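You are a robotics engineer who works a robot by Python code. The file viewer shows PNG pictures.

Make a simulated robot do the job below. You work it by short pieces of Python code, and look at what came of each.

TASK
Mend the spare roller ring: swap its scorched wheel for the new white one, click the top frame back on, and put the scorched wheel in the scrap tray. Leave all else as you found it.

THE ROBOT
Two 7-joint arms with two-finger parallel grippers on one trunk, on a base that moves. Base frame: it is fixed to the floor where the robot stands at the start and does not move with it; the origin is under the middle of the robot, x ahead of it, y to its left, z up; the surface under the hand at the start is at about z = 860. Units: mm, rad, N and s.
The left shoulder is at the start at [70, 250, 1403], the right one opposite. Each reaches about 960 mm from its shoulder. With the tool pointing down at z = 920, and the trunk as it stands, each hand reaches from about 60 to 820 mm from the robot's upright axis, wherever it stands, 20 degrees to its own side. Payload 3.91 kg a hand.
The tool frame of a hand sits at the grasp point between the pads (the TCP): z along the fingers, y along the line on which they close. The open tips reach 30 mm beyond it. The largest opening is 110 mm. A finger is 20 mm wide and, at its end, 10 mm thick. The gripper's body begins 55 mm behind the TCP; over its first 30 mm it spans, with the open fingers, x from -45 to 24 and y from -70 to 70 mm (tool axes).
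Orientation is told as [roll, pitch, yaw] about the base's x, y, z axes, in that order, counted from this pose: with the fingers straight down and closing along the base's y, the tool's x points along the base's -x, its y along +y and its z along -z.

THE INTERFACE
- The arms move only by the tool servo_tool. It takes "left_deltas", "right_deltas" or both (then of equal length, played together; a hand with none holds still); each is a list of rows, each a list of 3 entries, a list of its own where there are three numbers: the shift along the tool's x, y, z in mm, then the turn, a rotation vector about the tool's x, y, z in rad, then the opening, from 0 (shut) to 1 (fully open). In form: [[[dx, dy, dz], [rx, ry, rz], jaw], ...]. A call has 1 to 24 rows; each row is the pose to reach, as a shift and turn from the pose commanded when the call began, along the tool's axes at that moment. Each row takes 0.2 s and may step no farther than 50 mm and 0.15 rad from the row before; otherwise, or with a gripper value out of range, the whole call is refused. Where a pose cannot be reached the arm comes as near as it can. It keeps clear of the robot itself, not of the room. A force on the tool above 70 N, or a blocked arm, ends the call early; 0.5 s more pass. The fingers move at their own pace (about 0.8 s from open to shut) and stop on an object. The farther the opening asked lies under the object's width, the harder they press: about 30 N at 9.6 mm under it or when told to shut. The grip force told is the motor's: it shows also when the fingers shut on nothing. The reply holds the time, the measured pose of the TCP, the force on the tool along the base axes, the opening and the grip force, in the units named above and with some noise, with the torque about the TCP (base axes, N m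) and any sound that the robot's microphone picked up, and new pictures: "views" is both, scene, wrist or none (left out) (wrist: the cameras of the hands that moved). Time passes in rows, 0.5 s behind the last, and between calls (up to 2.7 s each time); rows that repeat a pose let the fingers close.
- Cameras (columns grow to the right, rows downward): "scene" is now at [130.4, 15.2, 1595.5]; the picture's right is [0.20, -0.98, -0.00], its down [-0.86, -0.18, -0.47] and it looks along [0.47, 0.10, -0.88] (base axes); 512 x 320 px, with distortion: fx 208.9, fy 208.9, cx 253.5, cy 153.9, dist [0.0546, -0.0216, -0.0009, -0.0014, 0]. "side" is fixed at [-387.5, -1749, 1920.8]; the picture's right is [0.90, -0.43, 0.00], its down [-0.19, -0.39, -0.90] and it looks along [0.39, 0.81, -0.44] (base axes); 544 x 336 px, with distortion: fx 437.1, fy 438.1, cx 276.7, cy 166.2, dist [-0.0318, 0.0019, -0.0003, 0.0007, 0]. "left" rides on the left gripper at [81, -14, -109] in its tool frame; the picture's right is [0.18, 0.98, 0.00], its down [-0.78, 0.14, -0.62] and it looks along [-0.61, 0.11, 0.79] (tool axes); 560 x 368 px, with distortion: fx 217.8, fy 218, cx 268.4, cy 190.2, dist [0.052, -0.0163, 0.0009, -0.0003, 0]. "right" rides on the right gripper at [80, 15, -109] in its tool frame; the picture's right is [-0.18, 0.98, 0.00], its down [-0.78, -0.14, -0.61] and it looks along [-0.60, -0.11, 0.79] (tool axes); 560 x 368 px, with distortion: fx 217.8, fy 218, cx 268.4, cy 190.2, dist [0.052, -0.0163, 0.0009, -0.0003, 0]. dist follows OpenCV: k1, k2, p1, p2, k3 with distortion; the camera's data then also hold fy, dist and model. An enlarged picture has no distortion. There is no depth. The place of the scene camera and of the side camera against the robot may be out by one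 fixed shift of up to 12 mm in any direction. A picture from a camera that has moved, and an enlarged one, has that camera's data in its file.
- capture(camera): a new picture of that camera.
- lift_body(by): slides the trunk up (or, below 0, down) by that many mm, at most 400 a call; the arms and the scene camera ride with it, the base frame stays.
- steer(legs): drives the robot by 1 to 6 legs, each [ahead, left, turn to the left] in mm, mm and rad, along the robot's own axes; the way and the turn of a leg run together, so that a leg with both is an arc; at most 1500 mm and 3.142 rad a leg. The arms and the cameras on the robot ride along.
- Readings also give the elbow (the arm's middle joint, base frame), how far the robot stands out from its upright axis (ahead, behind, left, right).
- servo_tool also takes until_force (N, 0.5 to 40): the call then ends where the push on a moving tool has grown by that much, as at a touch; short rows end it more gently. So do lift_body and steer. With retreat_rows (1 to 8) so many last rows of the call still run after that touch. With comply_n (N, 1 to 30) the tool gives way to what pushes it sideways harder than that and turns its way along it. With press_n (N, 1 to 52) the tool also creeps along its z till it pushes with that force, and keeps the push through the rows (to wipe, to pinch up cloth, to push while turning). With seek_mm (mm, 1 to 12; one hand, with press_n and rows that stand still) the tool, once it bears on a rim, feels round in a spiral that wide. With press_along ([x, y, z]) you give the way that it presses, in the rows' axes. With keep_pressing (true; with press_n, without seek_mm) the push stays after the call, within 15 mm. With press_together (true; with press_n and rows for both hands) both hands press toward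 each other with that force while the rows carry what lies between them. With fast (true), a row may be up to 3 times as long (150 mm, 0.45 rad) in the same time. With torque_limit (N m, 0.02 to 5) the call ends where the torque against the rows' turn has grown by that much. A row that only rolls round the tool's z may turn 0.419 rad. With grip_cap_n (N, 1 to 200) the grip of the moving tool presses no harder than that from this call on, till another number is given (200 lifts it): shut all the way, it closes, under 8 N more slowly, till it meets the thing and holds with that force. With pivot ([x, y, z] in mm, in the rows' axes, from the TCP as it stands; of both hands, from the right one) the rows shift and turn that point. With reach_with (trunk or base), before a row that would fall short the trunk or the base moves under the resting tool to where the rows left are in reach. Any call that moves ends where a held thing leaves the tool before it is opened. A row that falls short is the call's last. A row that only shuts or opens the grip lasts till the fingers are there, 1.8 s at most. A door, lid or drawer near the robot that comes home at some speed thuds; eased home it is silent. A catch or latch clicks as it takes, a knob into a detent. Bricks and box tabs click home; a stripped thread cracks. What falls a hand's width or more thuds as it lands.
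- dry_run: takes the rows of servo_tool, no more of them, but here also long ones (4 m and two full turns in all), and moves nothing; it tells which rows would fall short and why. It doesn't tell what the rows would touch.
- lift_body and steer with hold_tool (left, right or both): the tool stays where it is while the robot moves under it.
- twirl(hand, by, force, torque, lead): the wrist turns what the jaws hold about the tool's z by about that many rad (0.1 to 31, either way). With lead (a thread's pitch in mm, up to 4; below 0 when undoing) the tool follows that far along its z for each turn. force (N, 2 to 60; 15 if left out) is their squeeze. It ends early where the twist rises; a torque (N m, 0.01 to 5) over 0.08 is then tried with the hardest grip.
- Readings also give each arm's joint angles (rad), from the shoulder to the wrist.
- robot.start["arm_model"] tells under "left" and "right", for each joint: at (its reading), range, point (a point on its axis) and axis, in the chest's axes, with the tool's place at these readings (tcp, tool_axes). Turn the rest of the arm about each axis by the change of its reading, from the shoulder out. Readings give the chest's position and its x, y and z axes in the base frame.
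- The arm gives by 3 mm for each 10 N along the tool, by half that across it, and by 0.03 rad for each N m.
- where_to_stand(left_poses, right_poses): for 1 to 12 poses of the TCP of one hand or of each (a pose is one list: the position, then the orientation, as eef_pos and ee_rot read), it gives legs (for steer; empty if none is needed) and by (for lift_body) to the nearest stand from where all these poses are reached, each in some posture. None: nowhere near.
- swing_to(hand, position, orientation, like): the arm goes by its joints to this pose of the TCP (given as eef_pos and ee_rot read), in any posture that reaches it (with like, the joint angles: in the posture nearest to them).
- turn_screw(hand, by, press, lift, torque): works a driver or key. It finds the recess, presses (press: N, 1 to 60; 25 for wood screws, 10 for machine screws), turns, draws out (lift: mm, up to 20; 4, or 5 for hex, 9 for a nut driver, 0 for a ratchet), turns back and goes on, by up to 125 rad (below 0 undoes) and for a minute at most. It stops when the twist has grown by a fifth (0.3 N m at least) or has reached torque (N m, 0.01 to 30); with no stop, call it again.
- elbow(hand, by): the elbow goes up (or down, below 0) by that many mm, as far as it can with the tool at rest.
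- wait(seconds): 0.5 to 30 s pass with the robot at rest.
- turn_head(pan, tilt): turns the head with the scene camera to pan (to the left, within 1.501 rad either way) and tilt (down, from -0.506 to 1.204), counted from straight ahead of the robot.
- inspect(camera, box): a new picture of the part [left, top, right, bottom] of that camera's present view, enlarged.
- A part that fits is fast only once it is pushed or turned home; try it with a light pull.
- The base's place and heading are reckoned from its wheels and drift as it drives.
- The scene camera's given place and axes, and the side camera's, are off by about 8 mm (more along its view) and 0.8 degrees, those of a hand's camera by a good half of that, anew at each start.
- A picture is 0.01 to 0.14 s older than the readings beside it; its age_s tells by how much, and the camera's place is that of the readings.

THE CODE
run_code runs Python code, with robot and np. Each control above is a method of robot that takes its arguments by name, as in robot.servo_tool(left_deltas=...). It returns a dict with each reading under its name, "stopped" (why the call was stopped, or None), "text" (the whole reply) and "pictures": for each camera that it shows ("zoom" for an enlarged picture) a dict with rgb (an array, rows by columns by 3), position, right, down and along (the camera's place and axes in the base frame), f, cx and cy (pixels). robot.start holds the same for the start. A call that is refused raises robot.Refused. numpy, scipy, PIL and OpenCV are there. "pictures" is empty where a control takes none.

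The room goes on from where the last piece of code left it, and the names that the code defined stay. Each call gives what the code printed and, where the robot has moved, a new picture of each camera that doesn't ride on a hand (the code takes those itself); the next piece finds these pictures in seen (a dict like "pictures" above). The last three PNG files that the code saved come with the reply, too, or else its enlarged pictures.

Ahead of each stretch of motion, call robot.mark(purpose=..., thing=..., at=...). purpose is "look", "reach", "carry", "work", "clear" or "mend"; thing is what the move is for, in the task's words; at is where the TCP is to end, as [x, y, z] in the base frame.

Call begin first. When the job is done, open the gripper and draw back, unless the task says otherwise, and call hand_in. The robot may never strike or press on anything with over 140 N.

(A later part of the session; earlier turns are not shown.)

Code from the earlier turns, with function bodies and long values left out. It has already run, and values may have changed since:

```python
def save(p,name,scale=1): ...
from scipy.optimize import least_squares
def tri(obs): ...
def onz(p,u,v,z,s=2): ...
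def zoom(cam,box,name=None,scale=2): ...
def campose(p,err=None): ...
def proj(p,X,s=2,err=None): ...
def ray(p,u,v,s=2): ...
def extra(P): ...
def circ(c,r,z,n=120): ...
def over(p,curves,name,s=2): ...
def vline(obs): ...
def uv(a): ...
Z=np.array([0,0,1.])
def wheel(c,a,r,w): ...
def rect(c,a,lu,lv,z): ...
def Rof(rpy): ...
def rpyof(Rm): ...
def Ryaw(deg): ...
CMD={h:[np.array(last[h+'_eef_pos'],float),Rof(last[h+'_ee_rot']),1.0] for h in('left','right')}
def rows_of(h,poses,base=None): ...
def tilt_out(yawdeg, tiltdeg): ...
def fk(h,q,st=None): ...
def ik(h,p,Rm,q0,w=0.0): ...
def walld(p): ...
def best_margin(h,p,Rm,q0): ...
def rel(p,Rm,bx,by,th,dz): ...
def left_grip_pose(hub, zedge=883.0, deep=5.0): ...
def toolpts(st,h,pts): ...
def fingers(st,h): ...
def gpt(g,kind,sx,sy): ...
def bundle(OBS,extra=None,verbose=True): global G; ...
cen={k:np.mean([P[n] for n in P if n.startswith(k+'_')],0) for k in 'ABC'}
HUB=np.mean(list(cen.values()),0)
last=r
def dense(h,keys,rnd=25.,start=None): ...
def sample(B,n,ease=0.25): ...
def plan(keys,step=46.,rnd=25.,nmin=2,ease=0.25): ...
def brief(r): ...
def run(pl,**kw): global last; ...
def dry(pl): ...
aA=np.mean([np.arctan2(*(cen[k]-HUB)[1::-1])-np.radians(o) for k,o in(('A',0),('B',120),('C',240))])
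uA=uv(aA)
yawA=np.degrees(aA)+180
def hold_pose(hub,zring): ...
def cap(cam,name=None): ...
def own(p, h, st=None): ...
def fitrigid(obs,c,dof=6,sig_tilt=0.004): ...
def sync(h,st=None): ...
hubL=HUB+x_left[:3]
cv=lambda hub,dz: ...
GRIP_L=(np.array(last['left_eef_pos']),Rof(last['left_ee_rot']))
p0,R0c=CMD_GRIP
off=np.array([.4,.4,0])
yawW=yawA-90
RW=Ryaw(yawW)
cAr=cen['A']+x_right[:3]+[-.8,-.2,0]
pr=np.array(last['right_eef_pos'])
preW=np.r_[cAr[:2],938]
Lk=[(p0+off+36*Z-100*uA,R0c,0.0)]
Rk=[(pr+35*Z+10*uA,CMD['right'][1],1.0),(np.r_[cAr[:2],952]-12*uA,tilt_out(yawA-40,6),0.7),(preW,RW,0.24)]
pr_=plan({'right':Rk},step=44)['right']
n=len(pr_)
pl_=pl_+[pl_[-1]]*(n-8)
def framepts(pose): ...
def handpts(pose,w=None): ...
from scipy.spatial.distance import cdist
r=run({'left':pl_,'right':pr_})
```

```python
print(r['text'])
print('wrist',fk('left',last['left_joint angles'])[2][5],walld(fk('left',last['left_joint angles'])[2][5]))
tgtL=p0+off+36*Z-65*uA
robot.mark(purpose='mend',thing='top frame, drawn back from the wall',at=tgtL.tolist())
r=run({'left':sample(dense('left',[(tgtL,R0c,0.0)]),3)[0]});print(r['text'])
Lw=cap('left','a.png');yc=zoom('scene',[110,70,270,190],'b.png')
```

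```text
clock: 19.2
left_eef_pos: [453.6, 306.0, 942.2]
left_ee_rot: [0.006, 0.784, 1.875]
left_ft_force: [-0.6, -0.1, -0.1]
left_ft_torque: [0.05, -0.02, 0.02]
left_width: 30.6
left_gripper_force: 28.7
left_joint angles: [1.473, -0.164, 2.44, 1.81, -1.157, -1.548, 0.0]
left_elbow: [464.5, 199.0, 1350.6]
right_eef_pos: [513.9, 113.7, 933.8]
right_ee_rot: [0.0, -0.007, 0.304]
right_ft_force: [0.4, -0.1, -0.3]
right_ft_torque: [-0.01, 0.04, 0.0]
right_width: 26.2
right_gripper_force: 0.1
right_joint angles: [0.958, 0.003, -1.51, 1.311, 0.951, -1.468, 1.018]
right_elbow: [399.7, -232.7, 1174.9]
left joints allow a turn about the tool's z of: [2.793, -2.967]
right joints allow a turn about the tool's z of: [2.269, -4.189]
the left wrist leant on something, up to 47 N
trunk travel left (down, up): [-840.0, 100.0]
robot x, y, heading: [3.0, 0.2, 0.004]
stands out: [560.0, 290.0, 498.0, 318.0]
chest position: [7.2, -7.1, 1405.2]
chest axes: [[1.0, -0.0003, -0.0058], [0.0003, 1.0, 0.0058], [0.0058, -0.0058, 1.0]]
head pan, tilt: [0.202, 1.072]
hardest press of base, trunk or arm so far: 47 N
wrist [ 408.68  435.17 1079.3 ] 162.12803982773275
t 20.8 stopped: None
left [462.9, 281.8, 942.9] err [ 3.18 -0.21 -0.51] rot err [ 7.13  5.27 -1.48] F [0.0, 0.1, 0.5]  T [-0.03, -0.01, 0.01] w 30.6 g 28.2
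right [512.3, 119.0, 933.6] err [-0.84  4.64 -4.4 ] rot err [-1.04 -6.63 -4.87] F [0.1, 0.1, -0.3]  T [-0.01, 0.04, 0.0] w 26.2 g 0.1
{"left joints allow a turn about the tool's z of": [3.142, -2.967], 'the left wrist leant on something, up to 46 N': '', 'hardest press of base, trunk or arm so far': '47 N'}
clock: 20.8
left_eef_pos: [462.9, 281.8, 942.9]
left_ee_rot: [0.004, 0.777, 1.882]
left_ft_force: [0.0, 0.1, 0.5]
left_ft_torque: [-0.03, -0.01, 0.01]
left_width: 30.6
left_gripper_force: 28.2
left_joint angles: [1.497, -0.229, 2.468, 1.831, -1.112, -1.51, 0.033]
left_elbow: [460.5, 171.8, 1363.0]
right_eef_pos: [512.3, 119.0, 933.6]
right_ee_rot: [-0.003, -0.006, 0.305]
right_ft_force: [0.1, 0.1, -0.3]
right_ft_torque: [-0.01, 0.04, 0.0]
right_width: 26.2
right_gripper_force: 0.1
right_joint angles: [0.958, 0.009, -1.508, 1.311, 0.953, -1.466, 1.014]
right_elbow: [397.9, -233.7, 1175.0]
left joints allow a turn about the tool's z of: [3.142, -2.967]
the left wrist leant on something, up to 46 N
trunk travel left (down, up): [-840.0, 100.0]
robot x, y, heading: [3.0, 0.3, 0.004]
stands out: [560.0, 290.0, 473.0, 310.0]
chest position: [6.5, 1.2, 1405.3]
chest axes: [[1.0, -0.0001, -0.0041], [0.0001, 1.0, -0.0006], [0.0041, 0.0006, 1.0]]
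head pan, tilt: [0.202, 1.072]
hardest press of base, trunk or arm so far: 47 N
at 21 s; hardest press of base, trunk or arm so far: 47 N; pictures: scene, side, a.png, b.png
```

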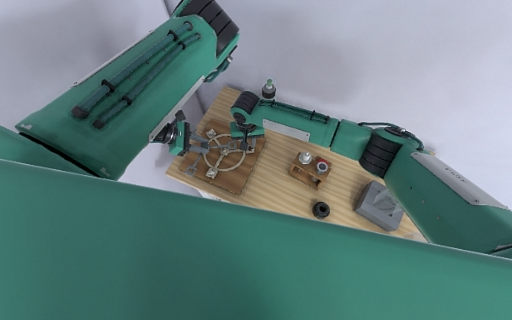

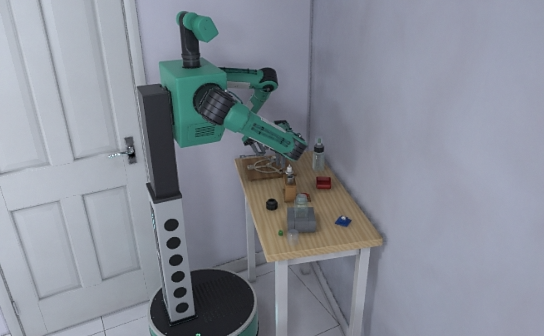

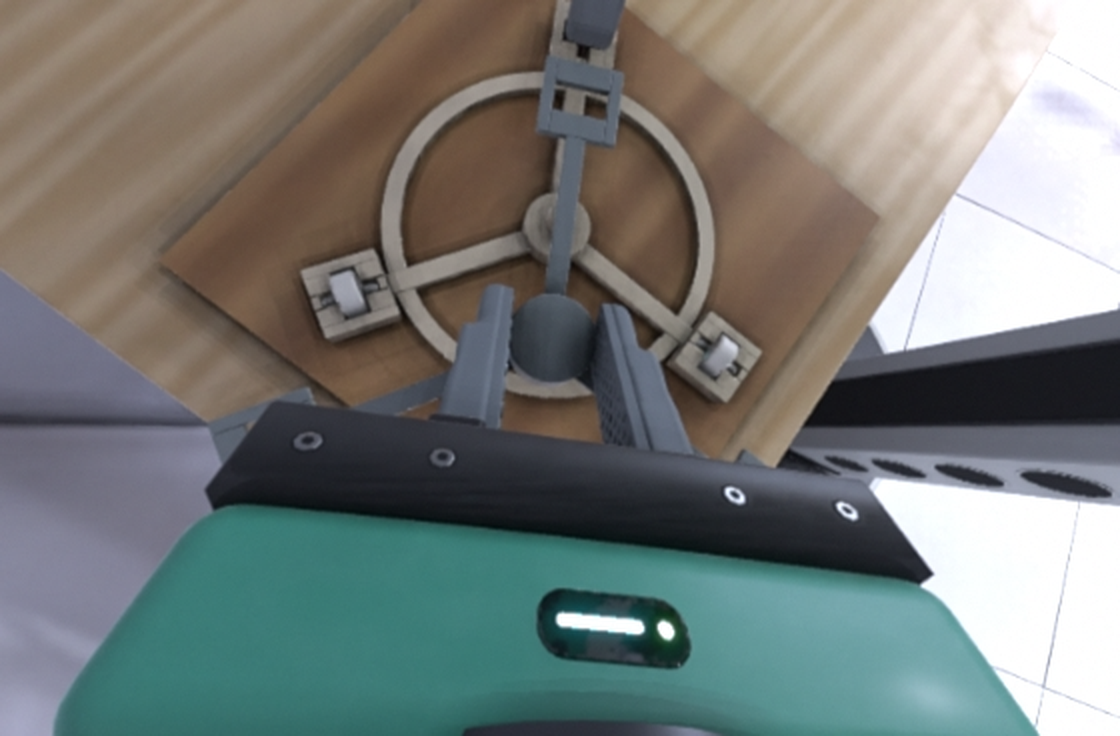

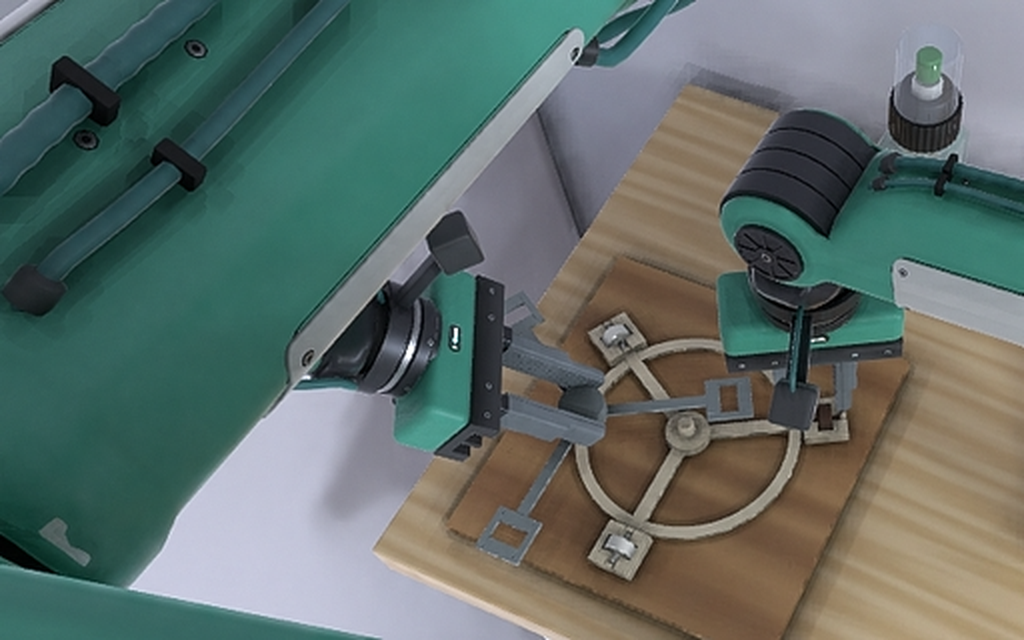

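```python
w1=zoom('side',[220,220,400,336],'a.png');w2=zoom('side',[0,250,180,336],'b.png')
```

```text
at 21 s; hardest press of base, trunk or arm so far: 47 N; pictures: a.png, b.png
```

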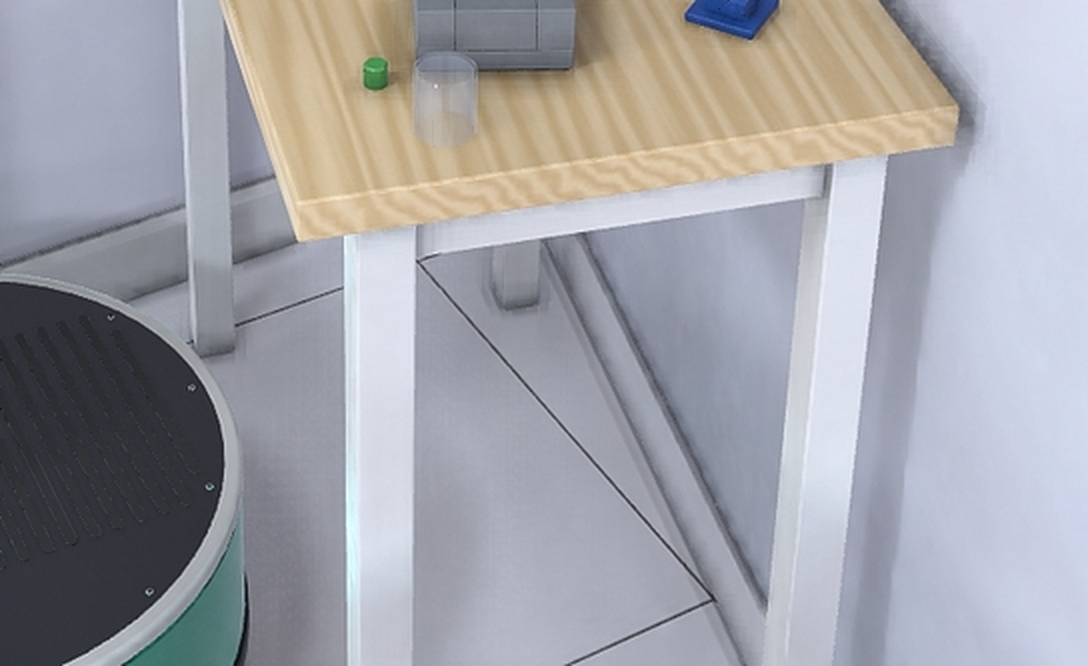

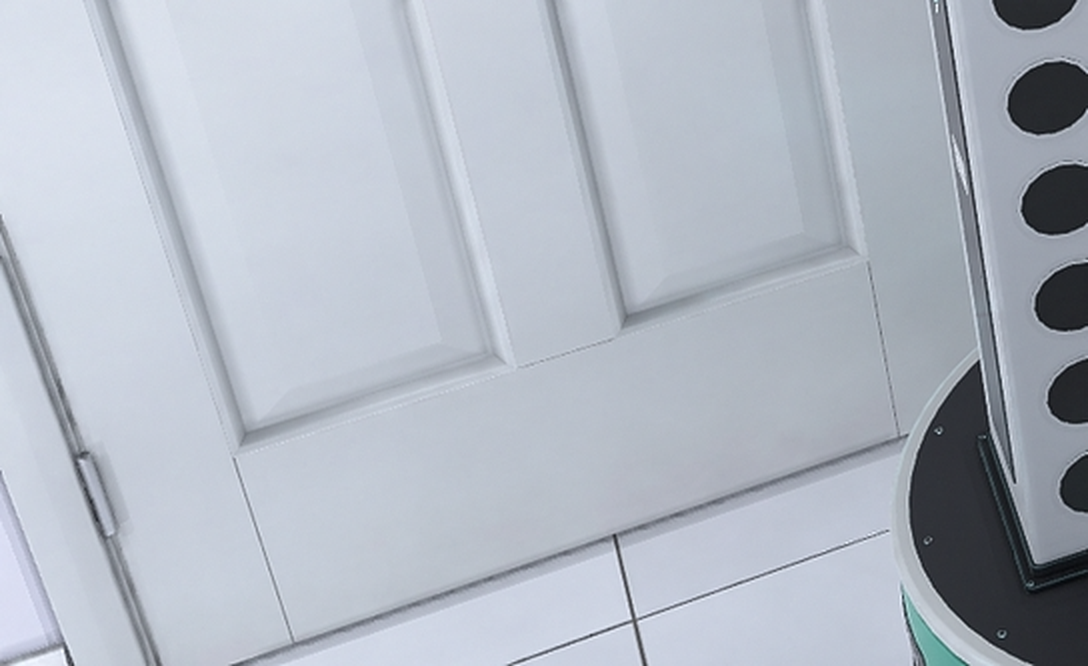

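```python
print('left wall',onz(w2,294,643,0),onz(w2,900,438,0),onz(w1,130,300,0),onz(w1,295,242,0))
print('far wall',onz(w1,543,243,0),onz(w1,713,600,0))
ST3=last
ya=zoom('right',[238,118,302,178],'a.png');yb=zoom('right',[355,90,480,230],'b.png');yc=zoom('left',[120,0,400,215],'c.png')
```

```text
left wall [-806.82  408.92    0.  ] [-235.42  440.45    0.  ] [356.09 452.81   0.  ] [574.59 467.94   0.  ]
far wall [845.22 337.67   0.  ] [ 724.59 -230.72    0.  ]
at 21 s; hardest press of base, trunk or arm so far: 47 N; pictures: a.png, b.png, c.png
```

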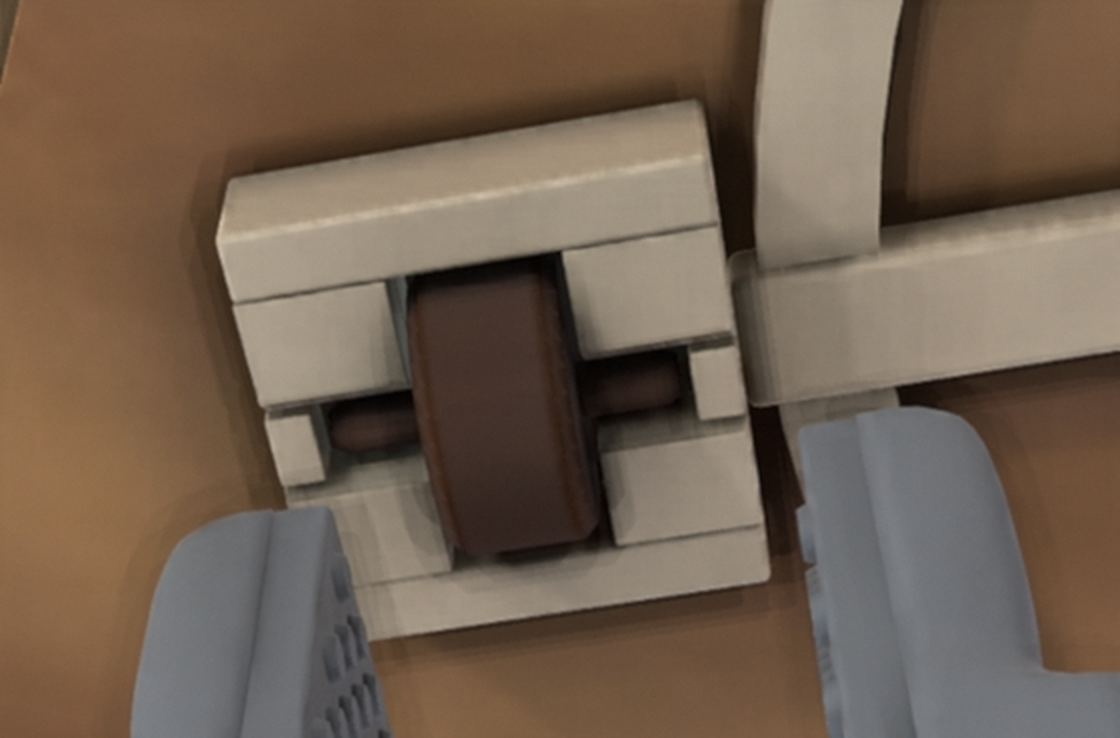

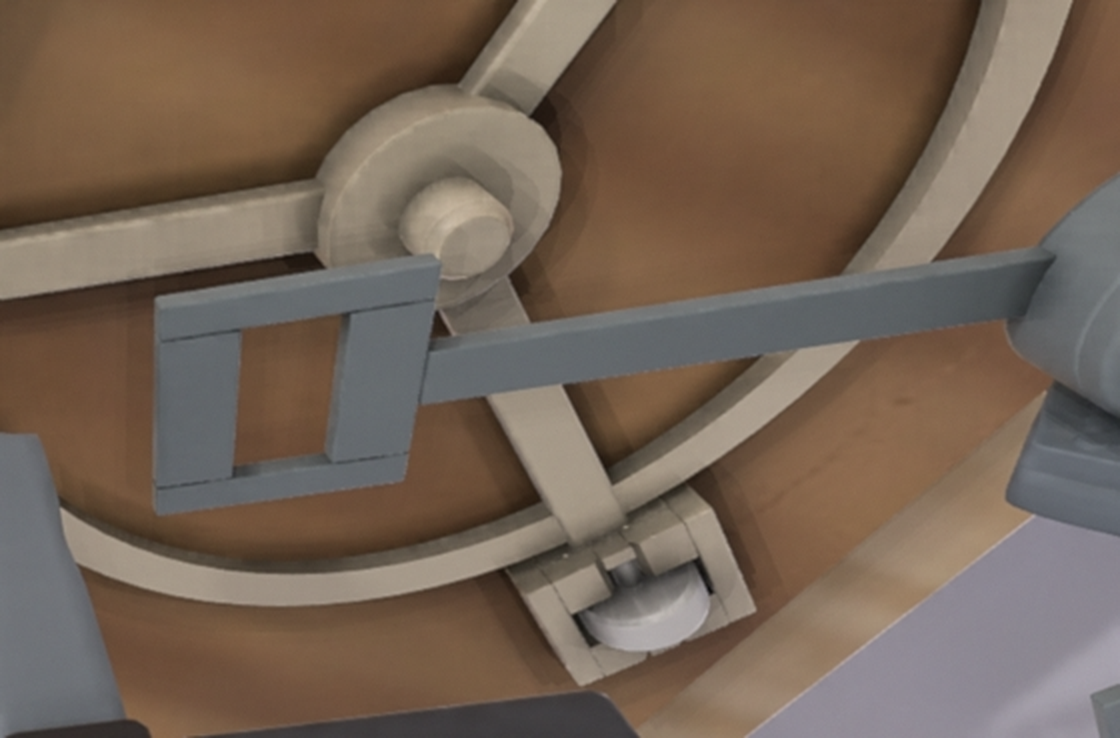

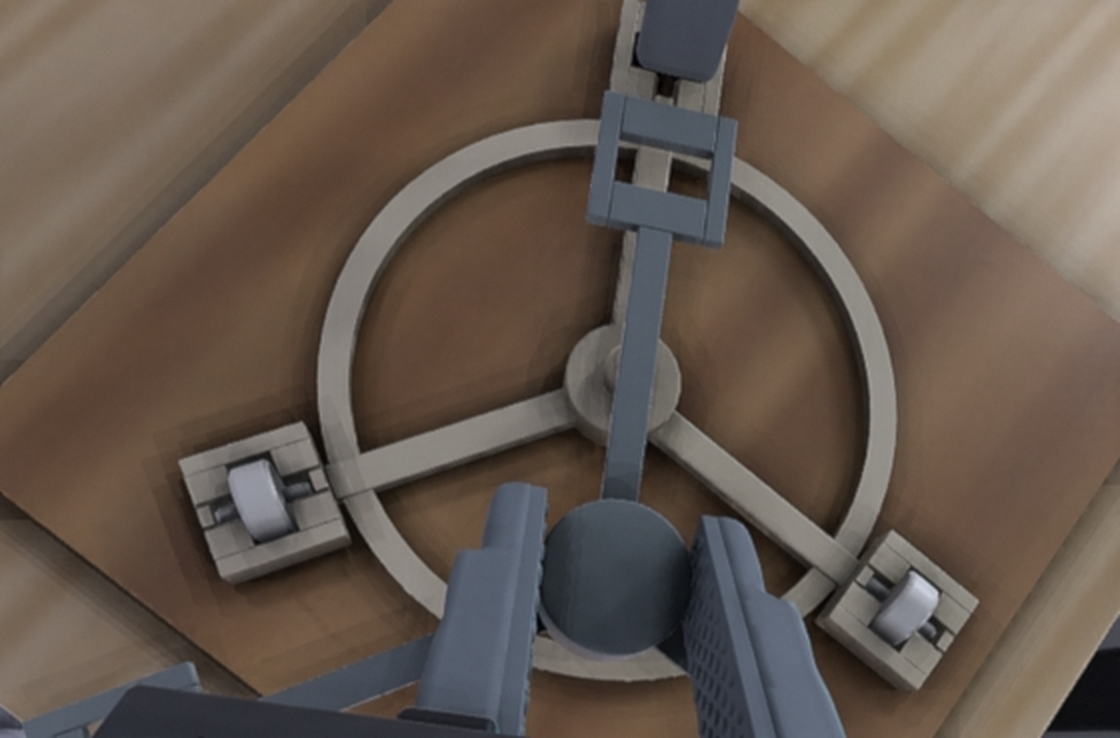

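```python
def pk(k,su,sv,z=880.1,hw=15.9):
    a=aA+k*2*np.pi/3;return np.r_[HUB[:2],z]+(100.5+su*hw)*uv(a)+sv*hw*uv(a+np.pi/2)
o=[(ya,pk(0,1,-1),216,238),(ya,pk(0,-1,-1),710,157),(ya,pk(0,-1,1),771,580),(ya,pk(0,1,1),366,641),(ya,pk(0,1,-1,870.7),229,180),(ya,pk(0,-1,-1,870.7),700,98),
(yb,pk(1,1,-1),583,686),(yb,pk(1,1,1),756,611),(yb,pk(1,-1,1),713,510),(yb,pk(1,-1,-1),530,590)]
cA0=pk(0,0,0)
x3=fitrigid([(own(p,'right'),X,u,v) for p,X,u,v in o],cA0,sig_tilt=0.006)
cAr=cA0+x3[:3];aAr=aA+x3[5];print(cAr,np.degrees(aAr))
q=own(ya,'right')
over(q,wheel(cAr-[0,0,1.5],aAr,9,8)+[rect(cAr,aAr,32,32,cAr[2]),rect(cAr,aAr,25,3,cAr[2]-1.5)]+fingers(last,'right'),'a.png')
print('slot ends',onz(q,323,440,cAr[2])-cAr,onz(q,695,384,cAr[2])-cAr, 'window',[ (onz(q,u,v,cAr[2])-cAr)@np.c_[uv(aAr),uv(aAr+np.pi/2)] for u,v in[(385,282),(563,252),(615,545),(453,571),(318,405),(328,480),(690,348),(700,420)]])
```

```text
shift [-0.17  1.11 -1.62] rot deg [ 0.03  0.09 -0.38] res [[4.0, 2.0], [-2.0, -0.0], [-0.0, -2.0], [-35.0, 4.0], [4.0, -2.0], [1.0, -1.0], [-1.0, -1.0], [2.0, -1.0], [0.0, -2.0], [-2.0, 5.0]]
[514.3  114.12 878.48] -72.62926418299828
slot ends [  3.35 -12.21   0.  ] [-3.98 12.19  0.  ] window [array([  6.03, -11.1 ]), array([ -5.76, -11.11]), array([-5.53, 11.27]), array([ 6.02, 11.34]), array([12.38, -3.11]), array([13.02,  2.64]), array([-12.87,  -2.85]), array([-12.76,   2.59])]
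at 21 s; hardest press of base, trunk or arm so far: 47 N; pictures: a.png
```

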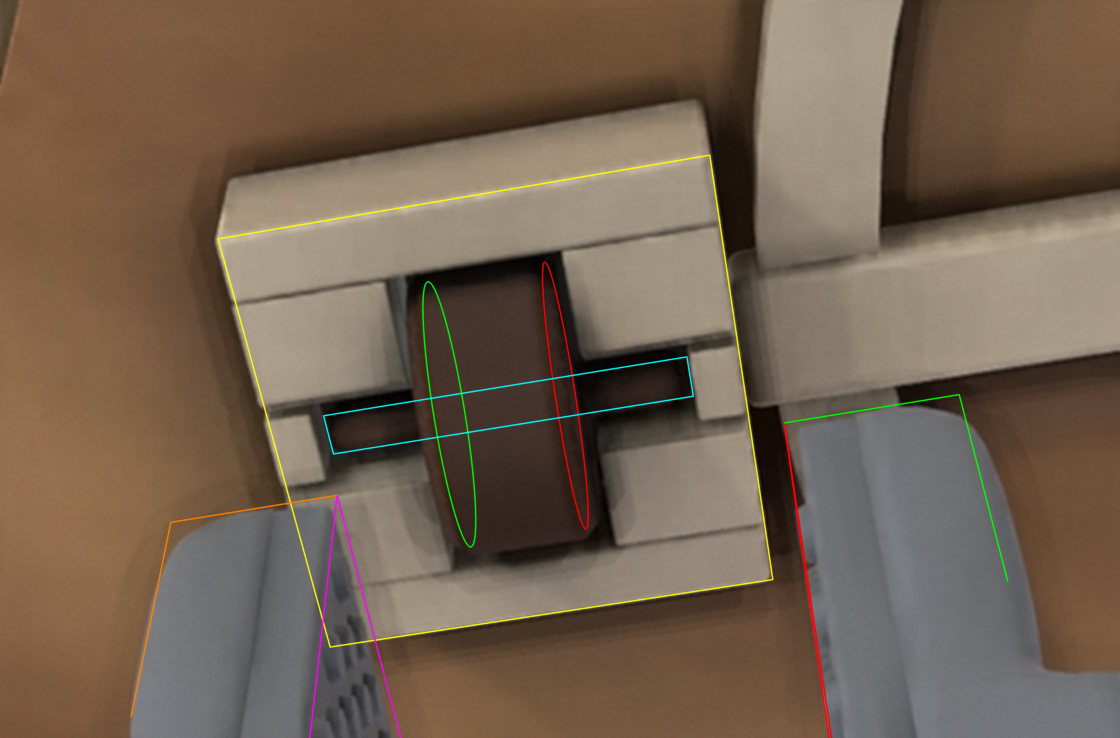

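```python
o=[x for i,x in enumerate(o) if i!=3]
x3=fitrigid([(own(p,'right'),X,u,v) for p,X,u,v in o],cA0,sig_tilt=0.006)
cAr=cA0+x3[:3];aAr=aA+x3[5];print(cAr,np.degrees(aAr))
RW=Ryaw(np.degrees(aAr)+90)
sync('right');CMD['right'][0]+=np.array([.5,-2.3,0])
tg=np.r_[cAr[:2],914.5]
robot.mark(purpose='reach',thing='scorched wheel',at=tg.tolist())
r=run(plan({'right':[(tg,RW,0.22)]},step=9,nmin=4),until_force=3)
ya=zoom('right',[240,135,310,200]);ST4=last
over(own(ya,'right'),[rect(cAr,aAr,32,32,cAr[2]),rect(cAr,aAr,11.7,22.4,cAr[2])]+fingers(last,'right'),'a.png')
ys=zoom('side',[266,160,292,178],'b.png');yl=zoom('left',[255,0,335,50],'c.png')
```

```text
shift [-0.54  0.99 -0.72] rot deg [-0.22  0.   -0.49] res [[1.0, 2.0], [-2.0, -0.0], [-1.0, 0.0], [1.0, -2.0], [1.0, -1.0], [-1.0, -0.0], [1.0, -1.0], [1.0, -1.0], [-1.0, 6.0]]
[513.93 114.   879.38] -72.73859813440185
t 22.9 stopped: None
left [462.9, 281.9, 942.9] err [ 3.18 -0.11 -0.51] rot err [ 7.13  5.27 -1.48] F [0.1, 0.7, -1.2]  T [-0.03, 0.0, -0.01] w 30.6 g 28.7
right [514.3, 110.9, 915.3] err [ 0.37 -3.1   0.8 ] rot err [-6.86  5.19  2.75] F [0.3, -0.4, -0.5]  T [0.0, 0.03, 0.01] w 25.1 g 0.1
{"right joints allow a turn about the tool's z of": [2.443, -4.014], 'hardest press of base, trunk or arm so far': '47 N'}
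at 23 s; hardest press of base, trunk or arm so far: 47 N; pictures: scene, side, a.png, b.png, c.png
```

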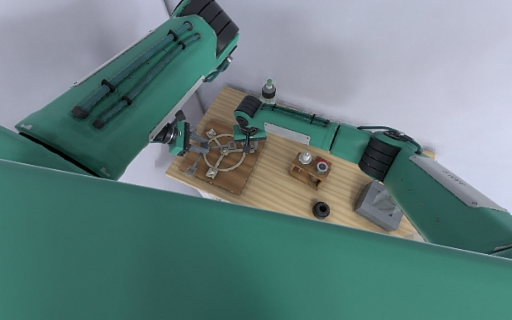

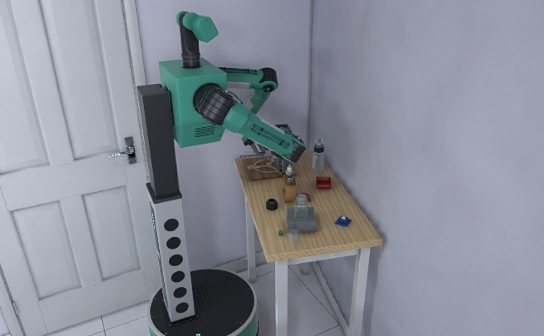

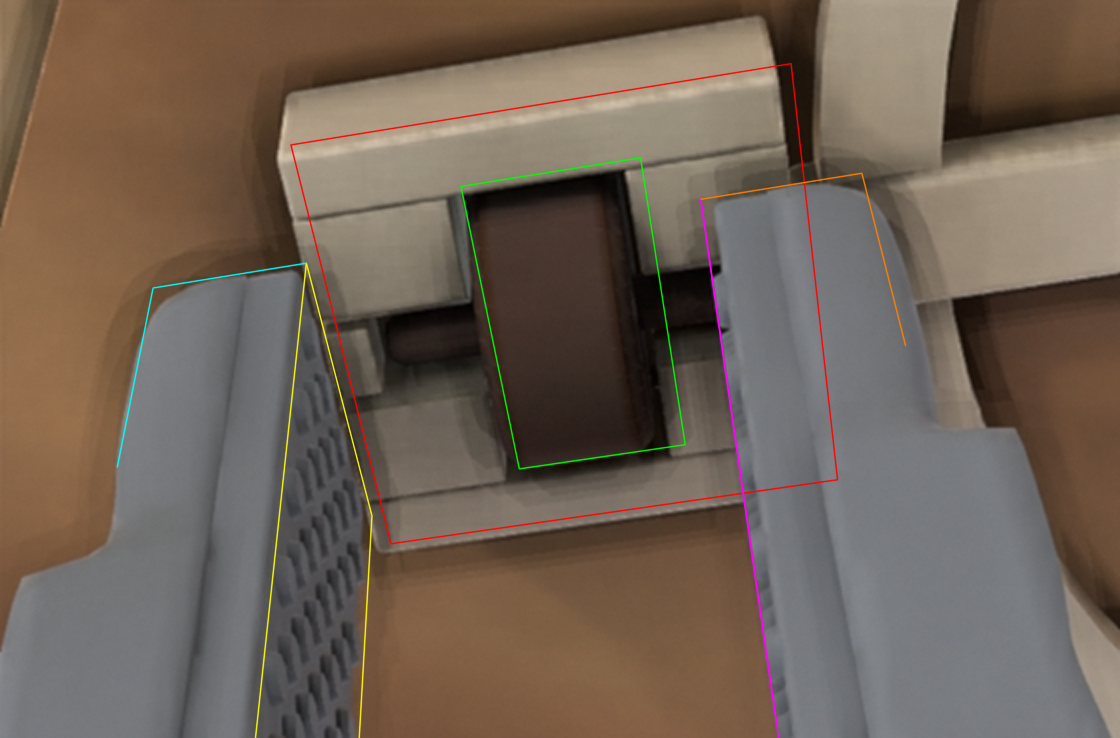

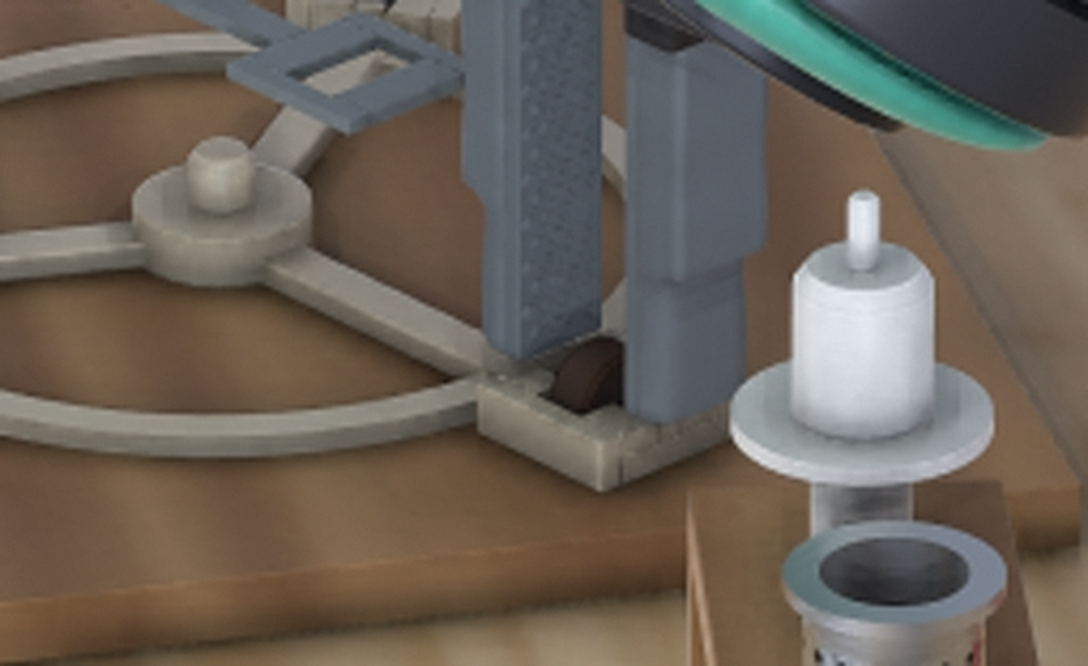

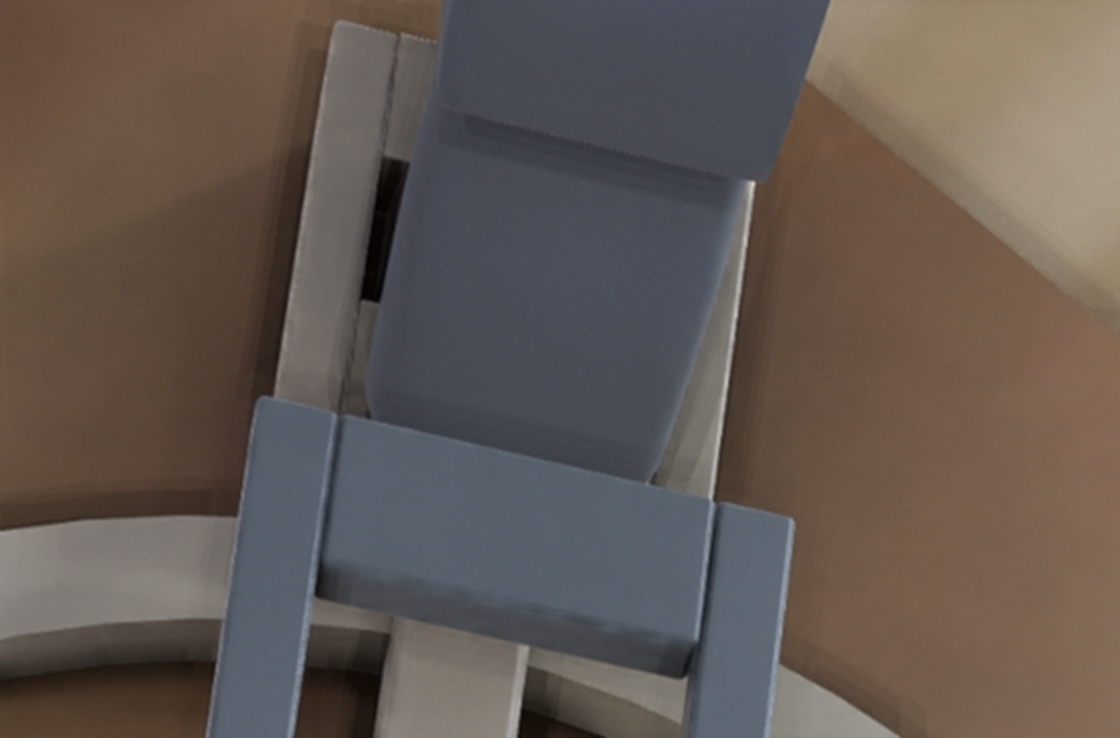

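```python
def loc(c,a,su,sv,dz=0): return np.array(c)+su*uv(a)+sv*uv(a+np.pi/2)+dz*Z
def fitpocket(obs,c,a,h='right',side=None,st=None,zprior=None):
    # obs: (picture, su, sv, dz, u, v); side: (picture, pocket points, tool points), with a free picture offset
    st=st or last
    def f(x):
        r=[(proj(p,loc(x[:3],x[3],su,sv,dz))-[u,v])/2.5 for p,su,sv,dz,u,v in obs]
        if side:
            p,pp,tp=side
            r+=[(proj(p,loc(x[:3],x[3],su,sv,dz))+x[4:6]-[u,v])/2 for su,sv,dz,u,v in pp]
            r+=[(proj(p,toolpts(st,h,t))+x[4:6]-[u,v])/2 for t,u,v in tp]
        r.append(x[4:6]/100)
        if zprior: r.append([(x[2]-zprior[0])/zprior[1],0])
        return np.concatenate(r)
    s=least_squares(f,np.r_[c,a,0,0],loss='soft_l1',f_scale=2,x_scale='jac')
    Rt=Rof(st[h+'_ee_rot'])
    print('centre',s.x[:3],'deg %.2f'%np.degrees(s.x[3]),'in tool',Rt.T@(s.x[:3]-st[h+'_eef_pos']),'res',(s.fun*2.5).round().reshape(-1,2).tolist())
    return s.x[:3],s.x[3]
q=own(ya,'right');hw=15.9
ob=[(q,hw,-hw,0,278,158),(q,-hw,-hw,0,778,80),(q,hw,hw,0,380,553),(q,hw,-hw,-9.4,288,93),(q,-hw,-hw,-9.4,763,15),(q,5.85,-11.2,0,447,198),(q,-5.85,-11.2,0,624,170),(q,-5.85,11.2,0,671,456),(q,5.85,11.2,0,506,481)]
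fitpocket(ob,cAr,aAr)
w=last['right_width']/2+.6
c4,a4=fitpocket(ob,cAr,aAr,side=(ys,[(-hw,-hw,0,477,383),(hw,-hw,0,603,444),(hw,-hw,-9.4,601,492)],[([9.7,w,29.6],520,362),([-9.7,w,29.6],601,327)]))
over(ys,[rect(c4,a4,32,32,c4[2])]+fingers(last,'right')+wheel(c4-1.5*Z,a4,9,9.5),'a.png')
```

```text
centre [514.66 113.2  879.96] deg -72.85 in tool [-1.28  2.26 35.32] res [[1.0, 0.0], [-2.0, -1.0], [-1.0, 1.0], [0.0, -1.0], [-0.0, 0.0], [-0.0, 1.0], [3.0, 1.0], [1.0, 1.0], [-0.0, -1.0], [0.0, 0.0]]
centre [514.21 113.14 880.81] deg -72.84 in tool [-0.83  2.33 34.47] res [[-1.0, 0.0], [-1.0, -2.0], [-2.0, 2.0], [-1.0, -1.0], [1.0, -1.0], [-0.0, 1.0], [3.0, 0.0], [2.0, 2.0], [-0.0, 1.0], [-0.0, 1.0], [-1.0, 1.0], [1.0, 2.0], [-0.0, -4.0], [1.0, -1.0], [0.0, 0.0]]
at 23 s; hardest press of base, trunk or arm so far: 47 N; pictures: a.png
```

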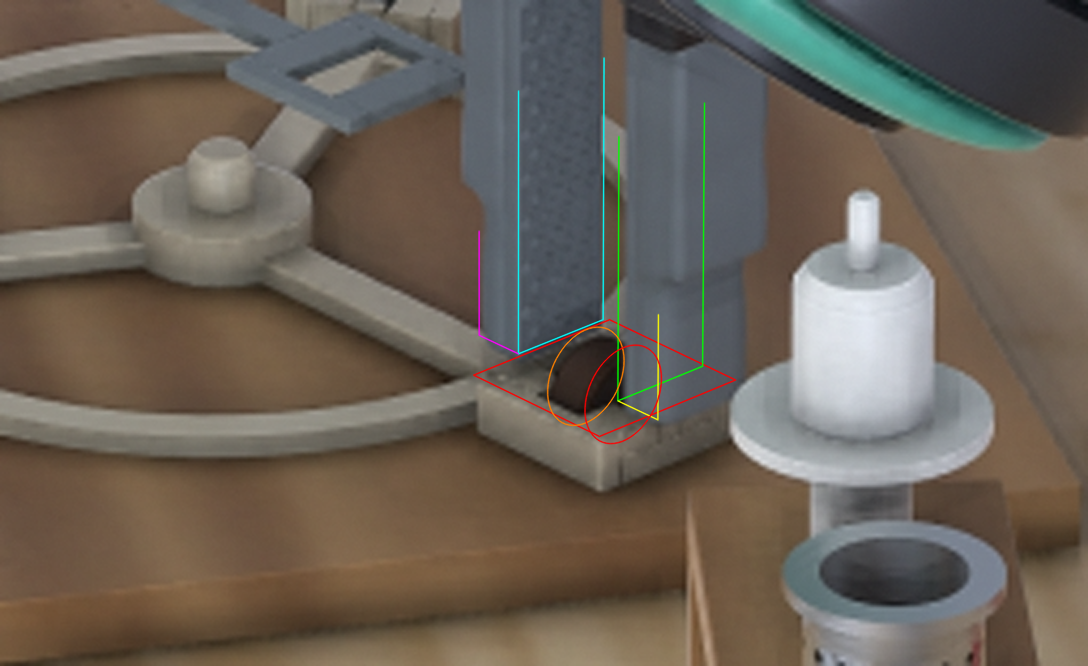

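```python
sync('right')
RW=Ryaw(np.degrees(a4)+90);tg=c4+31*Z
robot.mark(purpose='reach',thing='scorched wheel',at=tg.tolist())
pm=(CMD['right'][0]+tg)/2
r=run({'right':[(np.r_[tg[:2],pm[2]],RW,0.2),(tg,RW,0.17),(tg,RW,0.0)]},grip_cap_n=12);ST5=last
ya=zoom('right',[240,135,310,200]);over(own(ya,'right'),[rect(c4,a4,32,32,c4[2])],'a.png');ya5=ya
ys=zoom('side',[266,160,292,178],'b.png')
```

```text
t 24.5 stopped: None
left [462.8, 282.1, 942.9] err [ 3.08  0.09 -0.51] rot err [ 7.13  5.27 -1.48] F [0.8, 0.0, -1.5]  T [0.0, 0.0, -0.02] w 30.6 g 28.8
right [514.5, 111.8, 912.8] err [ 0.29 -1.34  0.99] rot err [ 2.43 -4.48 -1.42] F [0.0, 0.4, 1.3]  T [0.01, 0.0, 0.0] w 9.4 g 10.9
{"right joints allow a turn about the tool's z of": [2.443, -4.014], 'hardest press of base, trunk or arm so far': '47 N'}
at 24 s; hardest press of base, trunk or arm so far: 47 N; pictures: scene, side, a.png, b.png
```

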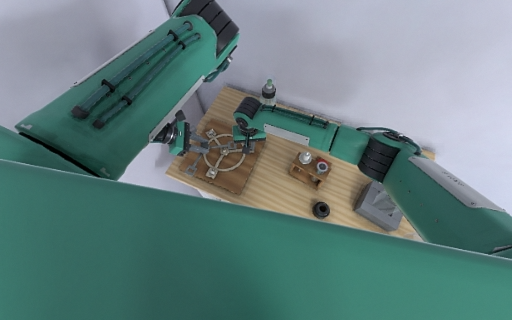

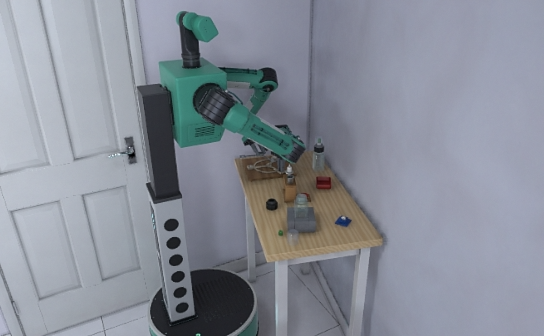

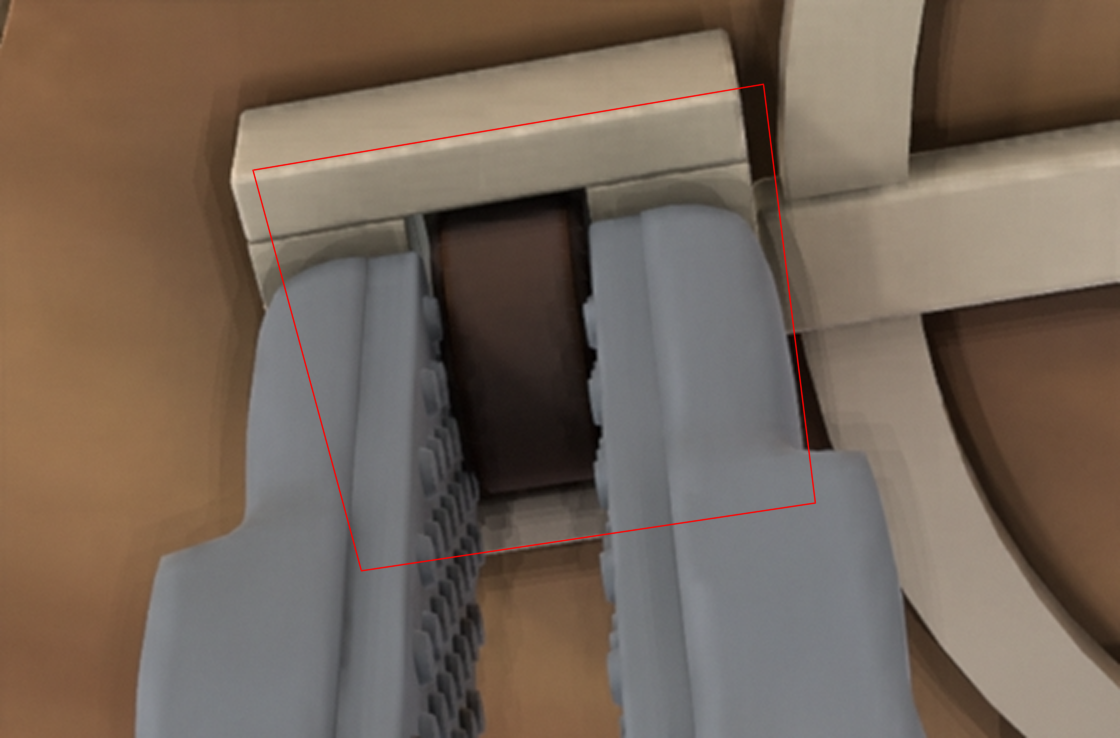

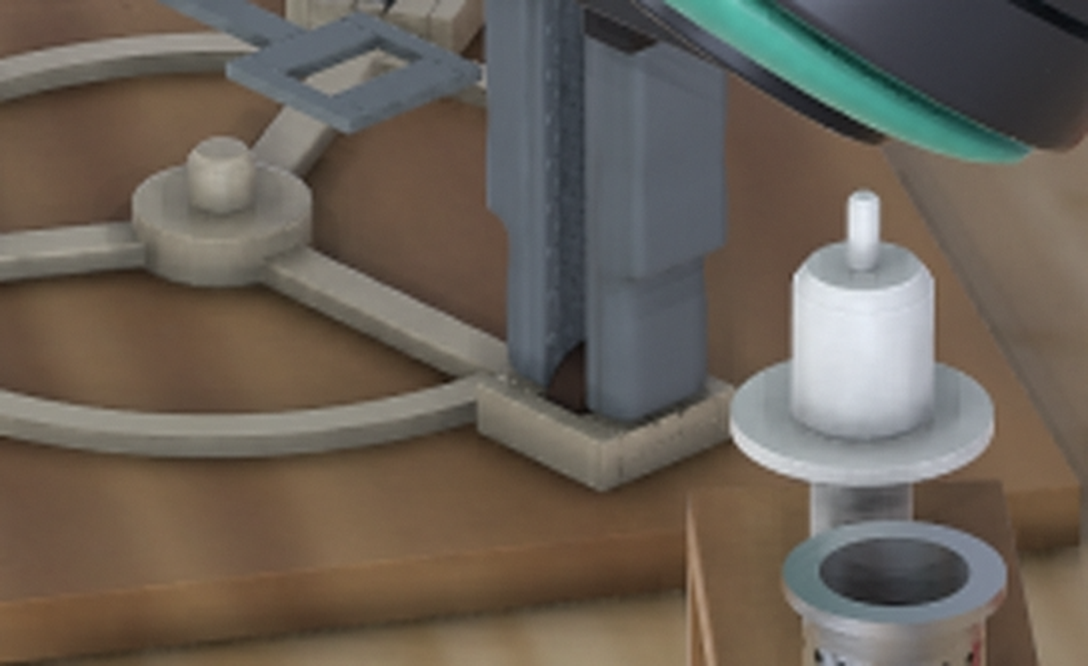

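```python
pc=CMD['right'][0].copy()
SPOT=np.array([572.,12.,858.])
pl=plan({'right':[(pc+24*Z,RW,0.0),(np.r_[SPOT[:2],932],RW,0.0),(np.r_[SPOT[:2],905],RW,0.0)]},step=24,rnd=12,ease=.3)
print(len(pl['right']),[p[0].round().tolist() for p in pl['right']])
robot.mark(purpose='carry',thing='scorched wheel, set aside',at=np.r_[SPOT[:2],901].tolist())
r=run(pl)
Rp=cap('right','a.png');ya=zoom('right',[240,135,310,200],'b.png');ys=zoom('side',[262,155,312,195],'c.png')
```

```text
9 [[514.0, 113.0, 918.0], [516.0, 111.0, 933.0], [527.0, 91.0, 935.0], [538.0, 71.0, 934.0], [550.0, 51.0, 933.0], [561.0, 31.0, 933.0], [571.0, 13.0, 927.0], [572.0, 12.0, 912.0], [572.0, 12.0, 905.0]]
t 27.1 stopped: None
left [462.9, 281.7, 943.0] err [ 3.18 -0.31 -0.41] rot err [ 7.13  5.27 -1.48] F [0.1, -0.2, 0.6]  T [0.0, -0.01, 0.04] w 30.6 g 28.6
right [571.0, 12.3, 905.7] err [-1.   0.3  0.7] rot err [ 4.04 -2.94 -1.41] F [0.7, -0.4, 0.7]  T [0.0, -0.02, -0.04] w 9.4 g 11.1
{"right joints allow a turn about the tool's z of": [2.618, -3.84], 'hardest press of base, trunk or arm so far': '47 N'}
at 27 s; hardest press of base, trunk or arm so far: 47 N; pictures: scene, side, a.png, b.png, c.png
```

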